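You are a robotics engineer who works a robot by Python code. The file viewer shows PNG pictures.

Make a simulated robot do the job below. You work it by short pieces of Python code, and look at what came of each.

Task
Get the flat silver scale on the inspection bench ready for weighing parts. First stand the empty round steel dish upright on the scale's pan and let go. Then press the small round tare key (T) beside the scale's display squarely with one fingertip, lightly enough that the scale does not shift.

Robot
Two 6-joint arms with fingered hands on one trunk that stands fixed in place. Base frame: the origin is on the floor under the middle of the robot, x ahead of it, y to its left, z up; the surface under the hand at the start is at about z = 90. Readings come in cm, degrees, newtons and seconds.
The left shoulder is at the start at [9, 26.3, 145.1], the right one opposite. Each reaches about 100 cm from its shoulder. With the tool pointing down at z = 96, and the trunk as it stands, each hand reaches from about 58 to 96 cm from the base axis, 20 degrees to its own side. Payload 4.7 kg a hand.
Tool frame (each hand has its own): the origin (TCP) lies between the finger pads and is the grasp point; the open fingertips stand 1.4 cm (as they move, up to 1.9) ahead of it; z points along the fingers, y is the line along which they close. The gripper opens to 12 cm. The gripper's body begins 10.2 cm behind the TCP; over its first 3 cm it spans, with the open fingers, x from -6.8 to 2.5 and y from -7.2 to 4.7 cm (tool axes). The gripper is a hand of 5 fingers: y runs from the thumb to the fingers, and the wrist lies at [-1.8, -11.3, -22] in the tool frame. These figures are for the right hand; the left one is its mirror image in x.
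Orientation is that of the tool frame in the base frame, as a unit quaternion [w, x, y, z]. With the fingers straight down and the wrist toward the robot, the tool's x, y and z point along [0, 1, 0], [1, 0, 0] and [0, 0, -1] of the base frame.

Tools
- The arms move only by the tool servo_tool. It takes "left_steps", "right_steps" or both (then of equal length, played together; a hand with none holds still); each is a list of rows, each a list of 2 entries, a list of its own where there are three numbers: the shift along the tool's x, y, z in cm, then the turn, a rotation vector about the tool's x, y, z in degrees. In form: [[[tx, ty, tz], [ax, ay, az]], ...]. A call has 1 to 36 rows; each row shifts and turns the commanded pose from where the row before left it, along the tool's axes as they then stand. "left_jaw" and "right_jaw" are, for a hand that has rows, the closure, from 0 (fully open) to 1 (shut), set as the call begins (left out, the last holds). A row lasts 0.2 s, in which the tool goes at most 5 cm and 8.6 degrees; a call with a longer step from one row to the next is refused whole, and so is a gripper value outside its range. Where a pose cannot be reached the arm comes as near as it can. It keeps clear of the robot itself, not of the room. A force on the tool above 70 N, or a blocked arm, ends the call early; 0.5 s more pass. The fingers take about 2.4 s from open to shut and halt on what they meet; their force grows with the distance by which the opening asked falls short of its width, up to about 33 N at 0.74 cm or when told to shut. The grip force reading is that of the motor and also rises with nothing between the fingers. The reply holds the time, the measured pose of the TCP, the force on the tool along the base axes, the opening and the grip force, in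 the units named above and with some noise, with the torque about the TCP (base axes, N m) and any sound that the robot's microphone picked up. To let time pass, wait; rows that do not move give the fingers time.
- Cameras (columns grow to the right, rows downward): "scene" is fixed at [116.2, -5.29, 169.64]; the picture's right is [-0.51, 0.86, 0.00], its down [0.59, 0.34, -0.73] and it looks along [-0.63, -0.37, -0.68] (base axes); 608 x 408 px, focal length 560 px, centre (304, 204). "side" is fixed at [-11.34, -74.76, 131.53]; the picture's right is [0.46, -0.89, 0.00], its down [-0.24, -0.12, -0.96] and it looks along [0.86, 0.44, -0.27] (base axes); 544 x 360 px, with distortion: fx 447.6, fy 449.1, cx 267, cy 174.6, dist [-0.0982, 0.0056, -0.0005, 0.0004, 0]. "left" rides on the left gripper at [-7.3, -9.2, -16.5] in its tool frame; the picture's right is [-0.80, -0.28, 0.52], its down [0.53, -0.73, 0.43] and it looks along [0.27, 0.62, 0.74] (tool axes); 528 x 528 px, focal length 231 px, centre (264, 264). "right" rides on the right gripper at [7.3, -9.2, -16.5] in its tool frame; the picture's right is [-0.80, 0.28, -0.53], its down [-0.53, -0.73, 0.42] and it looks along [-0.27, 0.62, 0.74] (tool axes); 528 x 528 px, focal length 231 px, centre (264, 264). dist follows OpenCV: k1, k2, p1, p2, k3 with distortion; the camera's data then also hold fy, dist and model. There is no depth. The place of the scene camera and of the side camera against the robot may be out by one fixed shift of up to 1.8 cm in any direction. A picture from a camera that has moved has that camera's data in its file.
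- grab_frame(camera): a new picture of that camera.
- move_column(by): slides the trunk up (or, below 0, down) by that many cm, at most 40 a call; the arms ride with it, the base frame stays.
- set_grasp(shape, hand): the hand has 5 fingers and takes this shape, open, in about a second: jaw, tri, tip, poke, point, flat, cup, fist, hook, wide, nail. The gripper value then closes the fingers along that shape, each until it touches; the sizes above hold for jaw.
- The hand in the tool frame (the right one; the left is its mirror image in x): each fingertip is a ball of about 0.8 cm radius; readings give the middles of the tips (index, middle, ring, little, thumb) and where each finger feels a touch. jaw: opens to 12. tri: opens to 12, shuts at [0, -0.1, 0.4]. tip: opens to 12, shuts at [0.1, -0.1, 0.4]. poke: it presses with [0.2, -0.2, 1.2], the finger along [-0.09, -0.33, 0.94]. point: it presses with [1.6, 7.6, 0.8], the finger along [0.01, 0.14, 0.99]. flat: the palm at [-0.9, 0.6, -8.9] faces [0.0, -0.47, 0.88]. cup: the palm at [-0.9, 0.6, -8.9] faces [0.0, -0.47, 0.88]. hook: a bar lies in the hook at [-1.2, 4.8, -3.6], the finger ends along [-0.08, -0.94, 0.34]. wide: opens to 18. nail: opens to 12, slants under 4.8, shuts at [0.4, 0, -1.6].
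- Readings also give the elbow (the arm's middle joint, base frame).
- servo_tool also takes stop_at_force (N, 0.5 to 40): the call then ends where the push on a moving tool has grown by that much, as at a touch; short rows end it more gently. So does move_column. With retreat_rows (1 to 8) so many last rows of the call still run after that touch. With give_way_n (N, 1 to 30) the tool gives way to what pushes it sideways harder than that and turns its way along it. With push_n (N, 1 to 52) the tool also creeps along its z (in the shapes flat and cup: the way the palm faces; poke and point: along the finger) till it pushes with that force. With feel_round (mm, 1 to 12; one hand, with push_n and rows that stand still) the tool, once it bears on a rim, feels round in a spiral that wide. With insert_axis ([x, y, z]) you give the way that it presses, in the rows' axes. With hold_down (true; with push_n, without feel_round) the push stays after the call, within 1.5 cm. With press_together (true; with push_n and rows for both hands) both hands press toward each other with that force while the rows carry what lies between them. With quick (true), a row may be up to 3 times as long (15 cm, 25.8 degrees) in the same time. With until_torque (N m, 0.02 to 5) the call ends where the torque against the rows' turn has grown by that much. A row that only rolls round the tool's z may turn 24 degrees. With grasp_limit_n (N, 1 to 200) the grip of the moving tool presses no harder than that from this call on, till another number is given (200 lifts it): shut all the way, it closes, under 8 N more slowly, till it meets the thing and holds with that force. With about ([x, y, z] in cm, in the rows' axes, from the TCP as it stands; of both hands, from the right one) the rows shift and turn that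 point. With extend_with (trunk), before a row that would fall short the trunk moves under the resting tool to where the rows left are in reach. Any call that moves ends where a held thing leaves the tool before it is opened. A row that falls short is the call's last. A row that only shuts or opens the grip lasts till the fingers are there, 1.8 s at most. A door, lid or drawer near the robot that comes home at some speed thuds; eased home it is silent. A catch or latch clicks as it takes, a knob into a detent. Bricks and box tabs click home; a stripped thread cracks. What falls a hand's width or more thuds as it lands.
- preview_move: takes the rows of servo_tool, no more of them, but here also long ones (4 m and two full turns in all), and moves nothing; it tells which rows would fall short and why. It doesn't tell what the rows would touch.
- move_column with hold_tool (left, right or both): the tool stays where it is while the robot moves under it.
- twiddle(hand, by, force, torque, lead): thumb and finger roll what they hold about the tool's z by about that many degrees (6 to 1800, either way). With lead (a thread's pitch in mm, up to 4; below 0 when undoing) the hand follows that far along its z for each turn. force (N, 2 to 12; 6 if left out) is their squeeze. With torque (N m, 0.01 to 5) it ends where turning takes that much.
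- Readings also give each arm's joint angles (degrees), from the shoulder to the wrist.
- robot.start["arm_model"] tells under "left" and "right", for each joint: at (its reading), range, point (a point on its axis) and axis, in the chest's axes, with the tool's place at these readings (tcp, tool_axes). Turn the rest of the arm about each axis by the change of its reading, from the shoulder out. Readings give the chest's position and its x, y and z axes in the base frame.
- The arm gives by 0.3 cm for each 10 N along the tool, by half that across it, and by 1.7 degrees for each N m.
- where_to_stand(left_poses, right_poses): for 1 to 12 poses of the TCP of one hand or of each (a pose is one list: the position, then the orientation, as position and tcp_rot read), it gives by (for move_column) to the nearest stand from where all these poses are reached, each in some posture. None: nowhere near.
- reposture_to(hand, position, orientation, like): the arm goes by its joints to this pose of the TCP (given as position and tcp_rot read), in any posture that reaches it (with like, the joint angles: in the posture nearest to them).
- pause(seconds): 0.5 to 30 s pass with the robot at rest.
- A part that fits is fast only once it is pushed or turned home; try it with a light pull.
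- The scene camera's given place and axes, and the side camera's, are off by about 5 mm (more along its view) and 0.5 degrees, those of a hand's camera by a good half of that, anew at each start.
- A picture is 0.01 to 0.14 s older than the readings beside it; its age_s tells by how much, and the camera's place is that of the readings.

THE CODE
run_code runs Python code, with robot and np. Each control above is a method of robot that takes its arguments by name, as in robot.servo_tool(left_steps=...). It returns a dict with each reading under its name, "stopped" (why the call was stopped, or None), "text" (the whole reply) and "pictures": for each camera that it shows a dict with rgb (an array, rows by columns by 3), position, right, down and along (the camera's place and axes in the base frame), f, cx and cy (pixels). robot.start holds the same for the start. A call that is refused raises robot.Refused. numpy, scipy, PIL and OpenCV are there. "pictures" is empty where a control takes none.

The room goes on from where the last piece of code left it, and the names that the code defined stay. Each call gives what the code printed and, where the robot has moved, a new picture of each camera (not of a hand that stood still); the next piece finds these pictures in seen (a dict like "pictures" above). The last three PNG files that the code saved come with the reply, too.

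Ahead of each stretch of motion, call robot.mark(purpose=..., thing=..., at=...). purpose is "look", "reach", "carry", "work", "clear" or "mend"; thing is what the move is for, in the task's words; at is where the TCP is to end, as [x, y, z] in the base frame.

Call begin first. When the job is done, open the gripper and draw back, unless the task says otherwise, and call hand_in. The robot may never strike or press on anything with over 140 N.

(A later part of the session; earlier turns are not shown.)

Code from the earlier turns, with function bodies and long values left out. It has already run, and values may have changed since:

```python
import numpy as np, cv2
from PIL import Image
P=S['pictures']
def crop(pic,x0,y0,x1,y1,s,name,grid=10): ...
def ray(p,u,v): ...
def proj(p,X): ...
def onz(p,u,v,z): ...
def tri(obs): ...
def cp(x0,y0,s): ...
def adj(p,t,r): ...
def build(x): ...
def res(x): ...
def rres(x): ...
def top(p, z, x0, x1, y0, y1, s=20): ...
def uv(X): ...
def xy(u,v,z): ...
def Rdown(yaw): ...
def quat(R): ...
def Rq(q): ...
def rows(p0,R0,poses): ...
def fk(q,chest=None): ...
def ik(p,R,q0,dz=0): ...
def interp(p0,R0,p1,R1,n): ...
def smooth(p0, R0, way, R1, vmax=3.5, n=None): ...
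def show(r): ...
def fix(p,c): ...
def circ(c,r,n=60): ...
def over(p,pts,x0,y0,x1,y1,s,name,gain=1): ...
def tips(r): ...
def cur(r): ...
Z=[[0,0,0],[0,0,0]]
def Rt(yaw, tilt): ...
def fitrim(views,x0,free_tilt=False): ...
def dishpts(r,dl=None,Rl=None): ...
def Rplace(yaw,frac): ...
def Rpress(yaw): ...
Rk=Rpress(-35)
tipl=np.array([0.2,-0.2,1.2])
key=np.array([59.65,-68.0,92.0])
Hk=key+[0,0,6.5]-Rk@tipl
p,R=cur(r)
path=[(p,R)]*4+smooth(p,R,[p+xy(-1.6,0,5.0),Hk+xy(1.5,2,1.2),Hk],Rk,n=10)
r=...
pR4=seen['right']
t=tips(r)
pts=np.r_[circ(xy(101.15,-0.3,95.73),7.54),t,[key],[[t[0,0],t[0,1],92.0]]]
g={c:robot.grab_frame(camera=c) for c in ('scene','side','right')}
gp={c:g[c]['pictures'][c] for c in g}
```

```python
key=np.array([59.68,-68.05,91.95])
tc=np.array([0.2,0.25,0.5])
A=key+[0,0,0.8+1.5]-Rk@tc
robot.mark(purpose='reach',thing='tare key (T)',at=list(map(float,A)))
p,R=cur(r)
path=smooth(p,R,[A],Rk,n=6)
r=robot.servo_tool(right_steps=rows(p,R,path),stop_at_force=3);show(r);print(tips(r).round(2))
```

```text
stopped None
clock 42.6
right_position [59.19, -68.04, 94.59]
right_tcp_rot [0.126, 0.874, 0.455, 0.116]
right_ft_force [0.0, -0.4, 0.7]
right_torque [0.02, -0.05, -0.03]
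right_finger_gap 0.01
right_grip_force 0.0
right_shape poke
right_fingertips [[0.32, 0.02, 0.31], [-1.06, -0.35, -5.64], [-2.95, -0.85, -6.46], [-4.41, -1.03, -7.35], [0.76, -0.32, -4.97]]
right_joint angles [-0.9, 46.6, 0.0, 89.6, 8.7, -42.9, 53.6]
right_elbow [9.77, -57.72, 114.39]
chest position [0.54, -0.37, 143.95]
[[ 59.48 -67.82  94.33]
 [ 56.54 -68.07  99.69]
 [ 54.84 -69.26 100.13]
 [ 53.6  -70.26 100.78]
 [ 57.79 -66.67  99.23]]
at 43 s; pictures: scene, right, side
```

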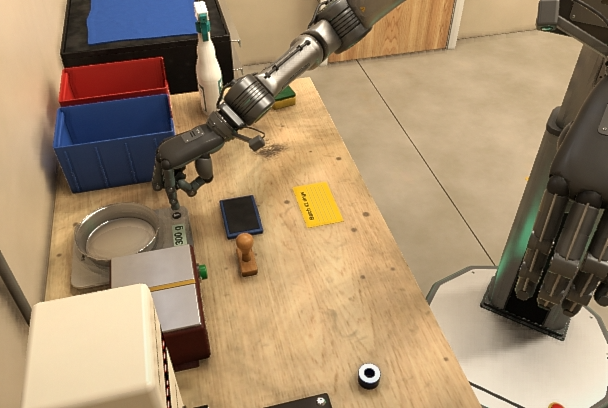

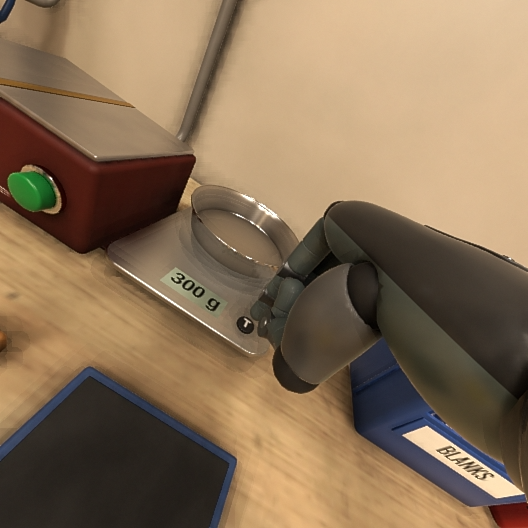

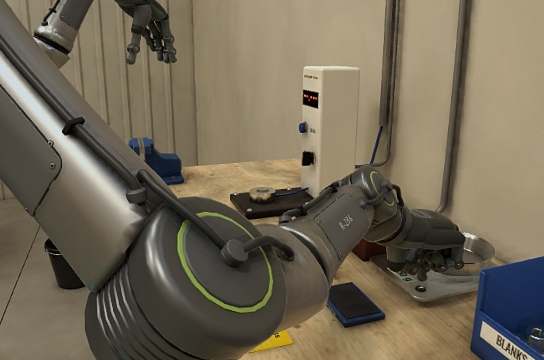

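```python
t=tips(r)
pts=np.r_[t,[key],[[t[0,0],t[0,1],91.95]]]
over(seen['right'],pts,190,240,310,370,8,'a.png',1.2)
over(fix(seen['side'],'side'),pts,385,220,475,305,11,'b.png',1.5)
over(fix(seen['scene'],'scene'),pts,125,150,215,250,10,'c.png',1.4)
```

```text
at 43 s; pictures: a.png, b.png, c.png
```

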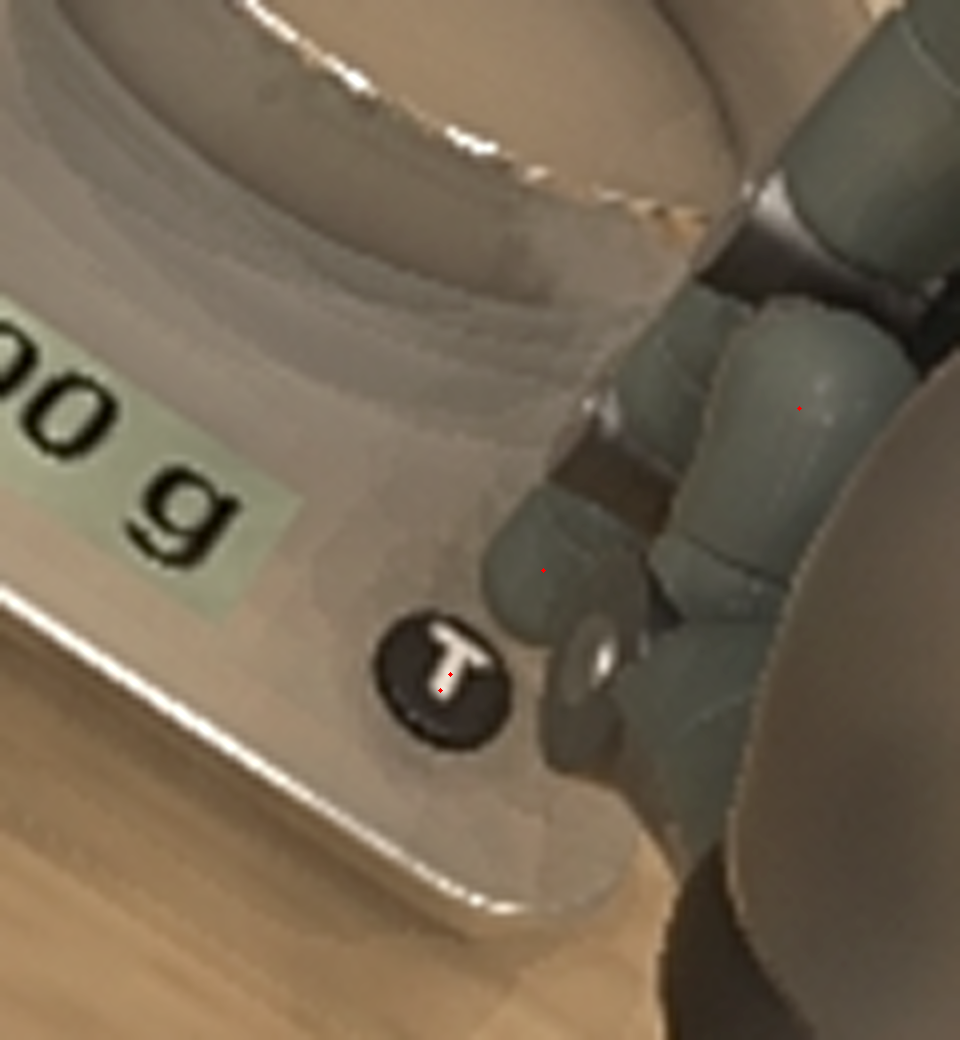

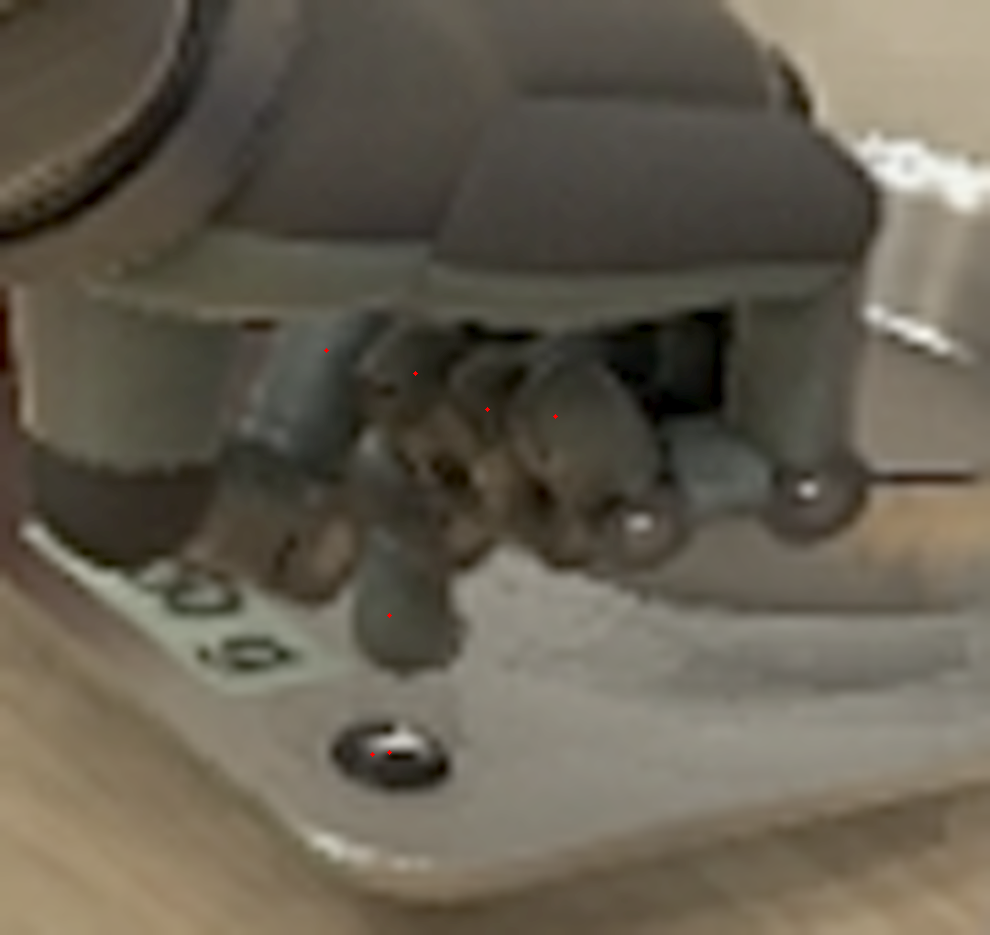

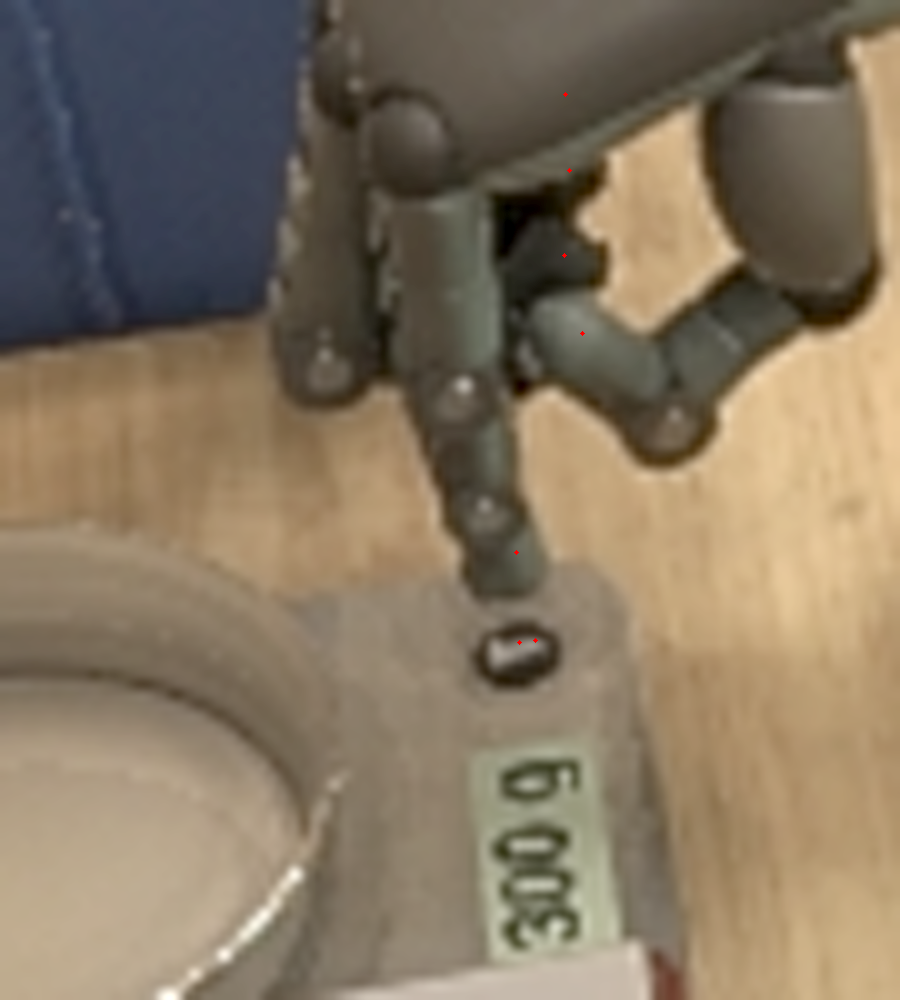

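```python
p,R=cur(r)
robot.mark(purpose='work',thing='tare key (T)',at=list(map(float,p+xy(0.15,0,-1.75))))
st=[xy(0.05,0,-0.35),xy(0.06,0,-0.4),xy(0.04,0,-0.3),xy(0,0,-0.2),xy(0,0,-0.12)]+[xy(0,0,-0.06)]*15+[xy(0,0,h) for h in (0.5,0.9,0.9,0.5)]
rw=[[list(map(float,R.T@s)),[0,0,0]] for s in st]
r=robot.servo_tool(right_steps=rw,stop_at_force=3.5,retreat_rows=4);print(r['text'])
```

```text
clock: 47.0
left_position: [70.96, -3.68, 128.36]
left_tcp_rot: [-0.001, 0.707, 0.707, 0.0]
left_ft_force: [-0.1, 0.8, -0.8]
left_torque: [-0.03, 0.01, 0.01]
left_finger_gap: 11.98
left_grip_force: 0.0
left_shape: jaw
left_fingertips: [[-0.67, 6.82, 0.35], [1.24, 6.8, 0.47], [3.31, 6.92, 0.0], [5.08, 6.69, -2.23], [-0.03, -6.86, 0.33]]
left_joint angles: [61.3, -16.6, 0.0, 91.8, -19.2, -113.9, 15.7]
left_elbow: [41.58, 7.84, 124.73]
right_position: [59.29, -68.09, 95.68]
right_tcp_rot: [0.125, 0.874, 0.455, 0.117]
right_ft_force: [-0.6, -0.3, -0.2]
right_torque: [-0.01, -0.01, 0.0]
right_finger_gap: 0.01
right_grip_force: 0.1
right_shape: poke
right_fingertips: [[0.31, 0.1, 0.39], [-1.06, -0.35, -5.64], [-2.95, -0.85, -6.46], [-4.41, -1.03, -7.35], [0.76, -0.32, -4.97]]
right_joint angles: [-0.8, 47.7, 0.0, 90.9, 9.6, -44.3, 53.9]
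right_elbow: [9.82, -58.18, 114.97]
right joints allow a turn about the tool's z of: [150.0, -30.0]
a touch in row 13; it went on from row 21
trunk travel left (down, up): [-91.7, 2.3]
chest position: [0.54, -0.38, 143.95]
chest axes: [[1.0, 0.0, -0.0037], [0.0, 1.0, 0.0028], [0.0037, -0.0028, 1.0]]
heard: click
at 47 s; pictures: scene, right, side
```

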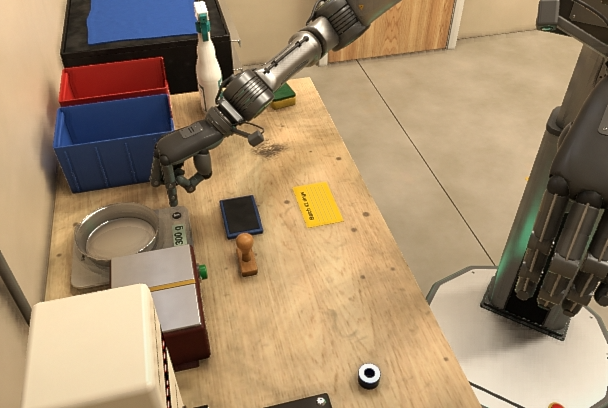

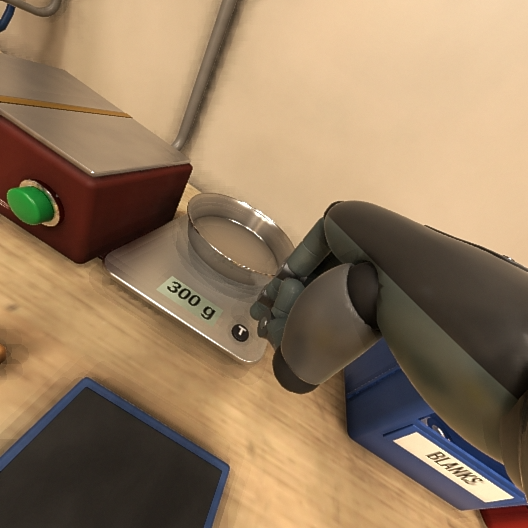

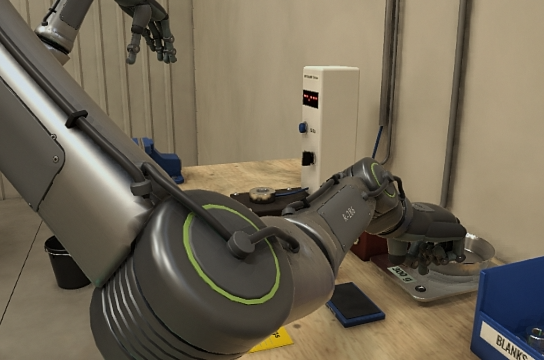

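```python
r=robot.pause(seconds=2.0);show(r)
g=robot.grab_frame(camera='right')['pictures']['right']
over(g,[],90,180,320,380,4,'a.png',1.1)
```

```text
stopped None
clock 49.0
right_position [59.3, -68.11, 95.69]
right_tcp_rot [0.126, 0.874, 0.455, 0.116]
right_ft_force [-0.4, 0.1, 0.4]
right_mean force [-0.18, 0.09, 0.01]
right_torque [0.01, -0.03, 0.01]
right_finger_gap 0.01
right_grip_force 0.1
right_shape poke
right_fingertips [[0.31, 0.1, 0.39], [-1.06, -0.35, -5.64], [-2.95, -0.85, -6.46], [-4.41, -1.03, -7.35], [0.76, -0.32, -4.97]]
right_joint angles [-0.8, 47.7, 0.0, 90.9, 9.6, -44.3, 53.9]
right_elbow [9.42, -58.3, 115.44]
chest position [0.54, -0.37, 143.95]
at 49 s; pictures: scene, side, a.png
```

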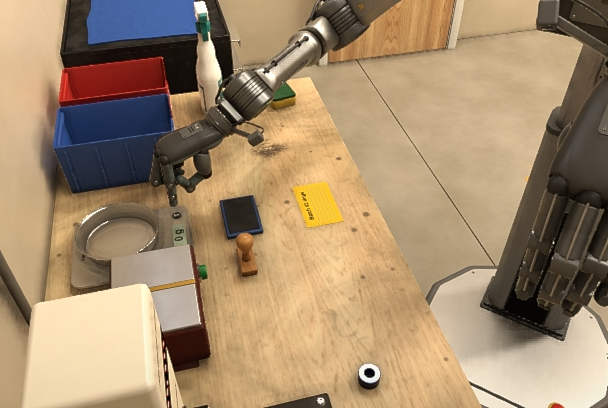

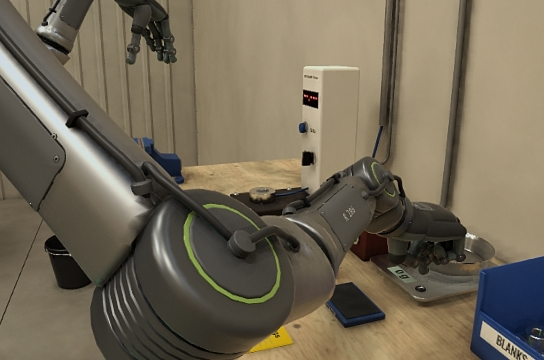

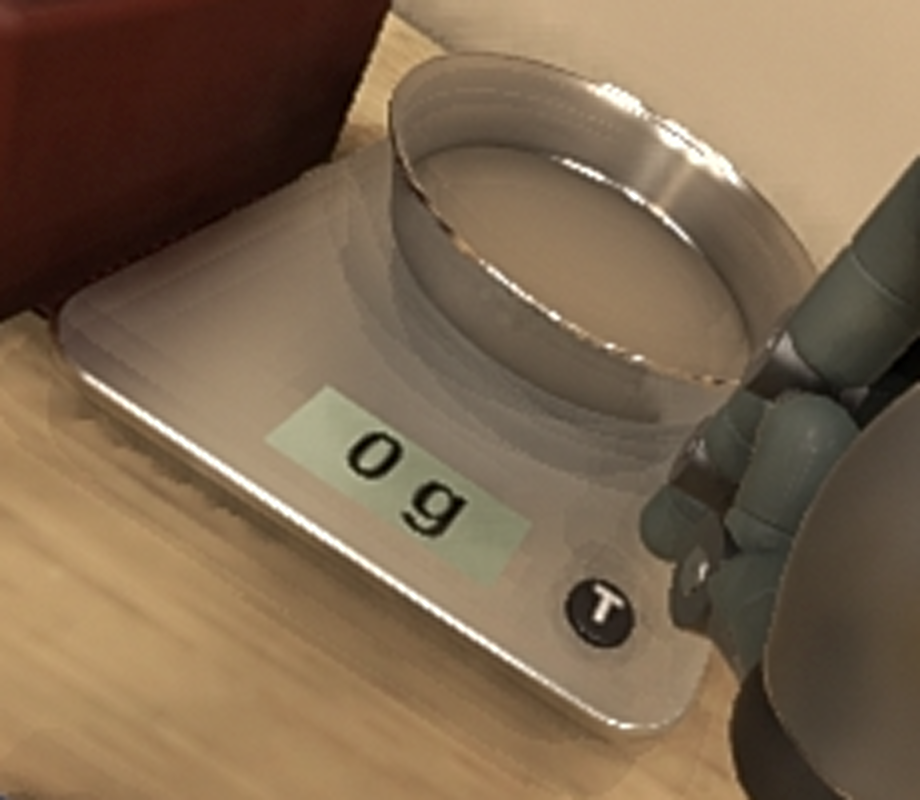

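```python
p,R=cur(r)
E=xy(77,-6,110)
path=smooth(p,R,[p+[0,0,9],E],R,vmax=3.6)
print(robot.preview_move(right_steps=rows(p,R,path))['text'].split('\n')[0])
robot.mark(purpose='clear',thing='scale',at=list(map(float,E)))
r=robot.servo_tool(right_steps=rows(p,R,path));print(r['stopped'])
r=robot.set_grasp(shape='jaw',hand='right');show(r)
g={c:robot.grab_frame(camera=c)['pictures'][c] for c in ('scene','side')}
a=P['scene']['rgb'][170:408,40:400];b=g['scene']['rgb'][170:408,40:400]
Image.fromarray(cv2.resize(np.r_[a,b],None,fx=2.5,fy=2.5,interpolation=cv2.INTER_CUBIC)).save('a.png')
Image.fromarray(cv2.resize(np.clip(cv2.absdiff(a,b).astype(int)*3,0,255).astype(np.uint8),None,fx=2.5,fy=2.5)).save('b.png')
```

```text
every row is in reach
None
stopped None
clock 52.3
right_position [50.32, -58.72, 109.89]
right_tcp_rot [0.127, 0.874, 0.455, 0.117]
right_ft_force [0.7, 0.3, -0.1]
right_torque [0.01, -0.01, 0.03]
right_finger_gap 11.11
right_grip_force 0.0
right_shape jaw
right_fingertips [[0.75, 6.75, 0.36], [-1.3, 6.44, 0.53], [-3.31, 6.39, 0.02], [-5.16, 5.86, -1.7], [0.15, -6.56, 0.38]]
right_joint angles [-12.1, 63.6, 0.0, 128.0, 11.3, -69.9, 73.9]
right_elbow [3.92, -64.98, 125.09]
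chest position [0.53, -0.47, 144.04]
at 53 s; pictures: scene, right, side, a.png, b.png
```

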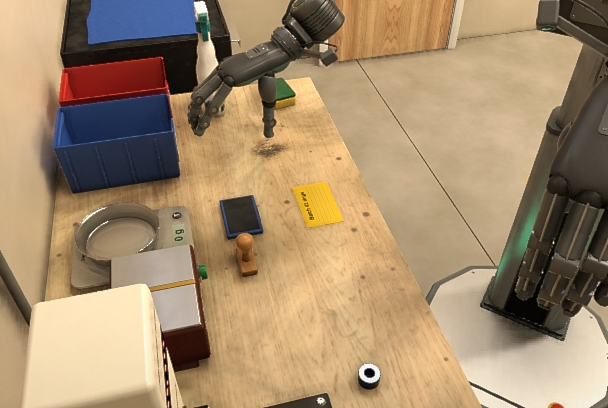

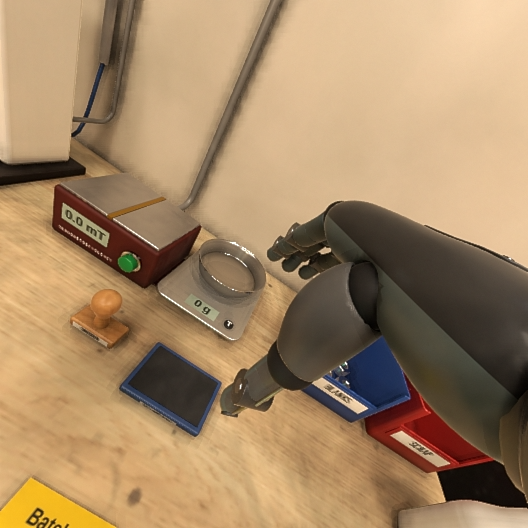

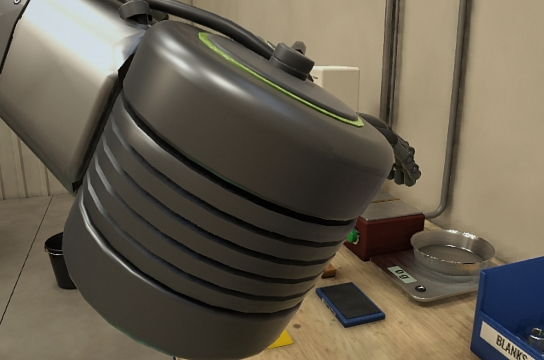

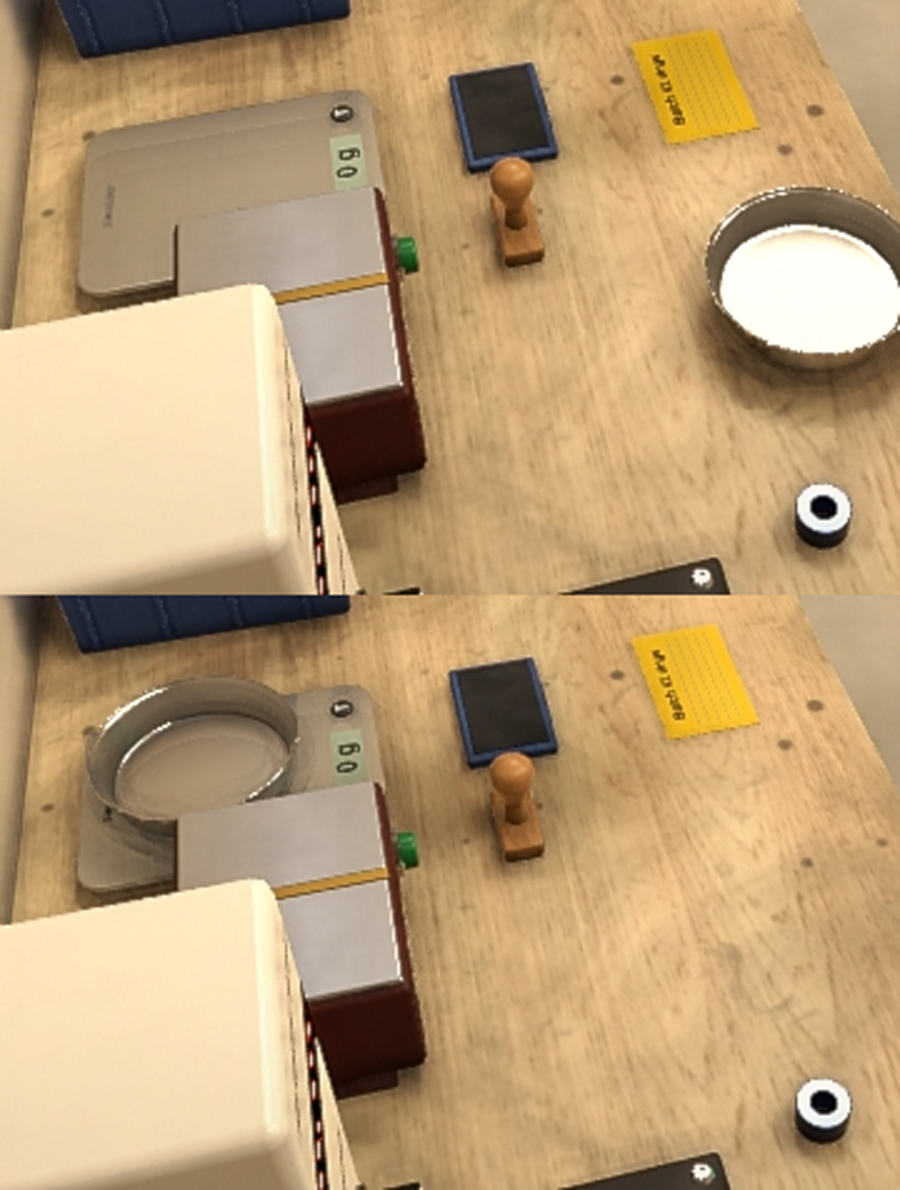

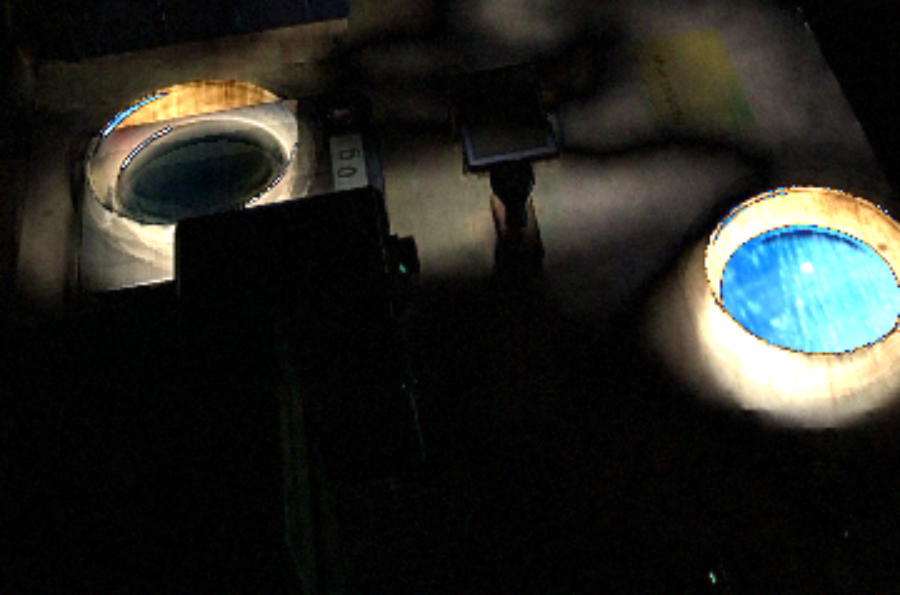

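Request:
hand_in()

```text
Handed in.
```

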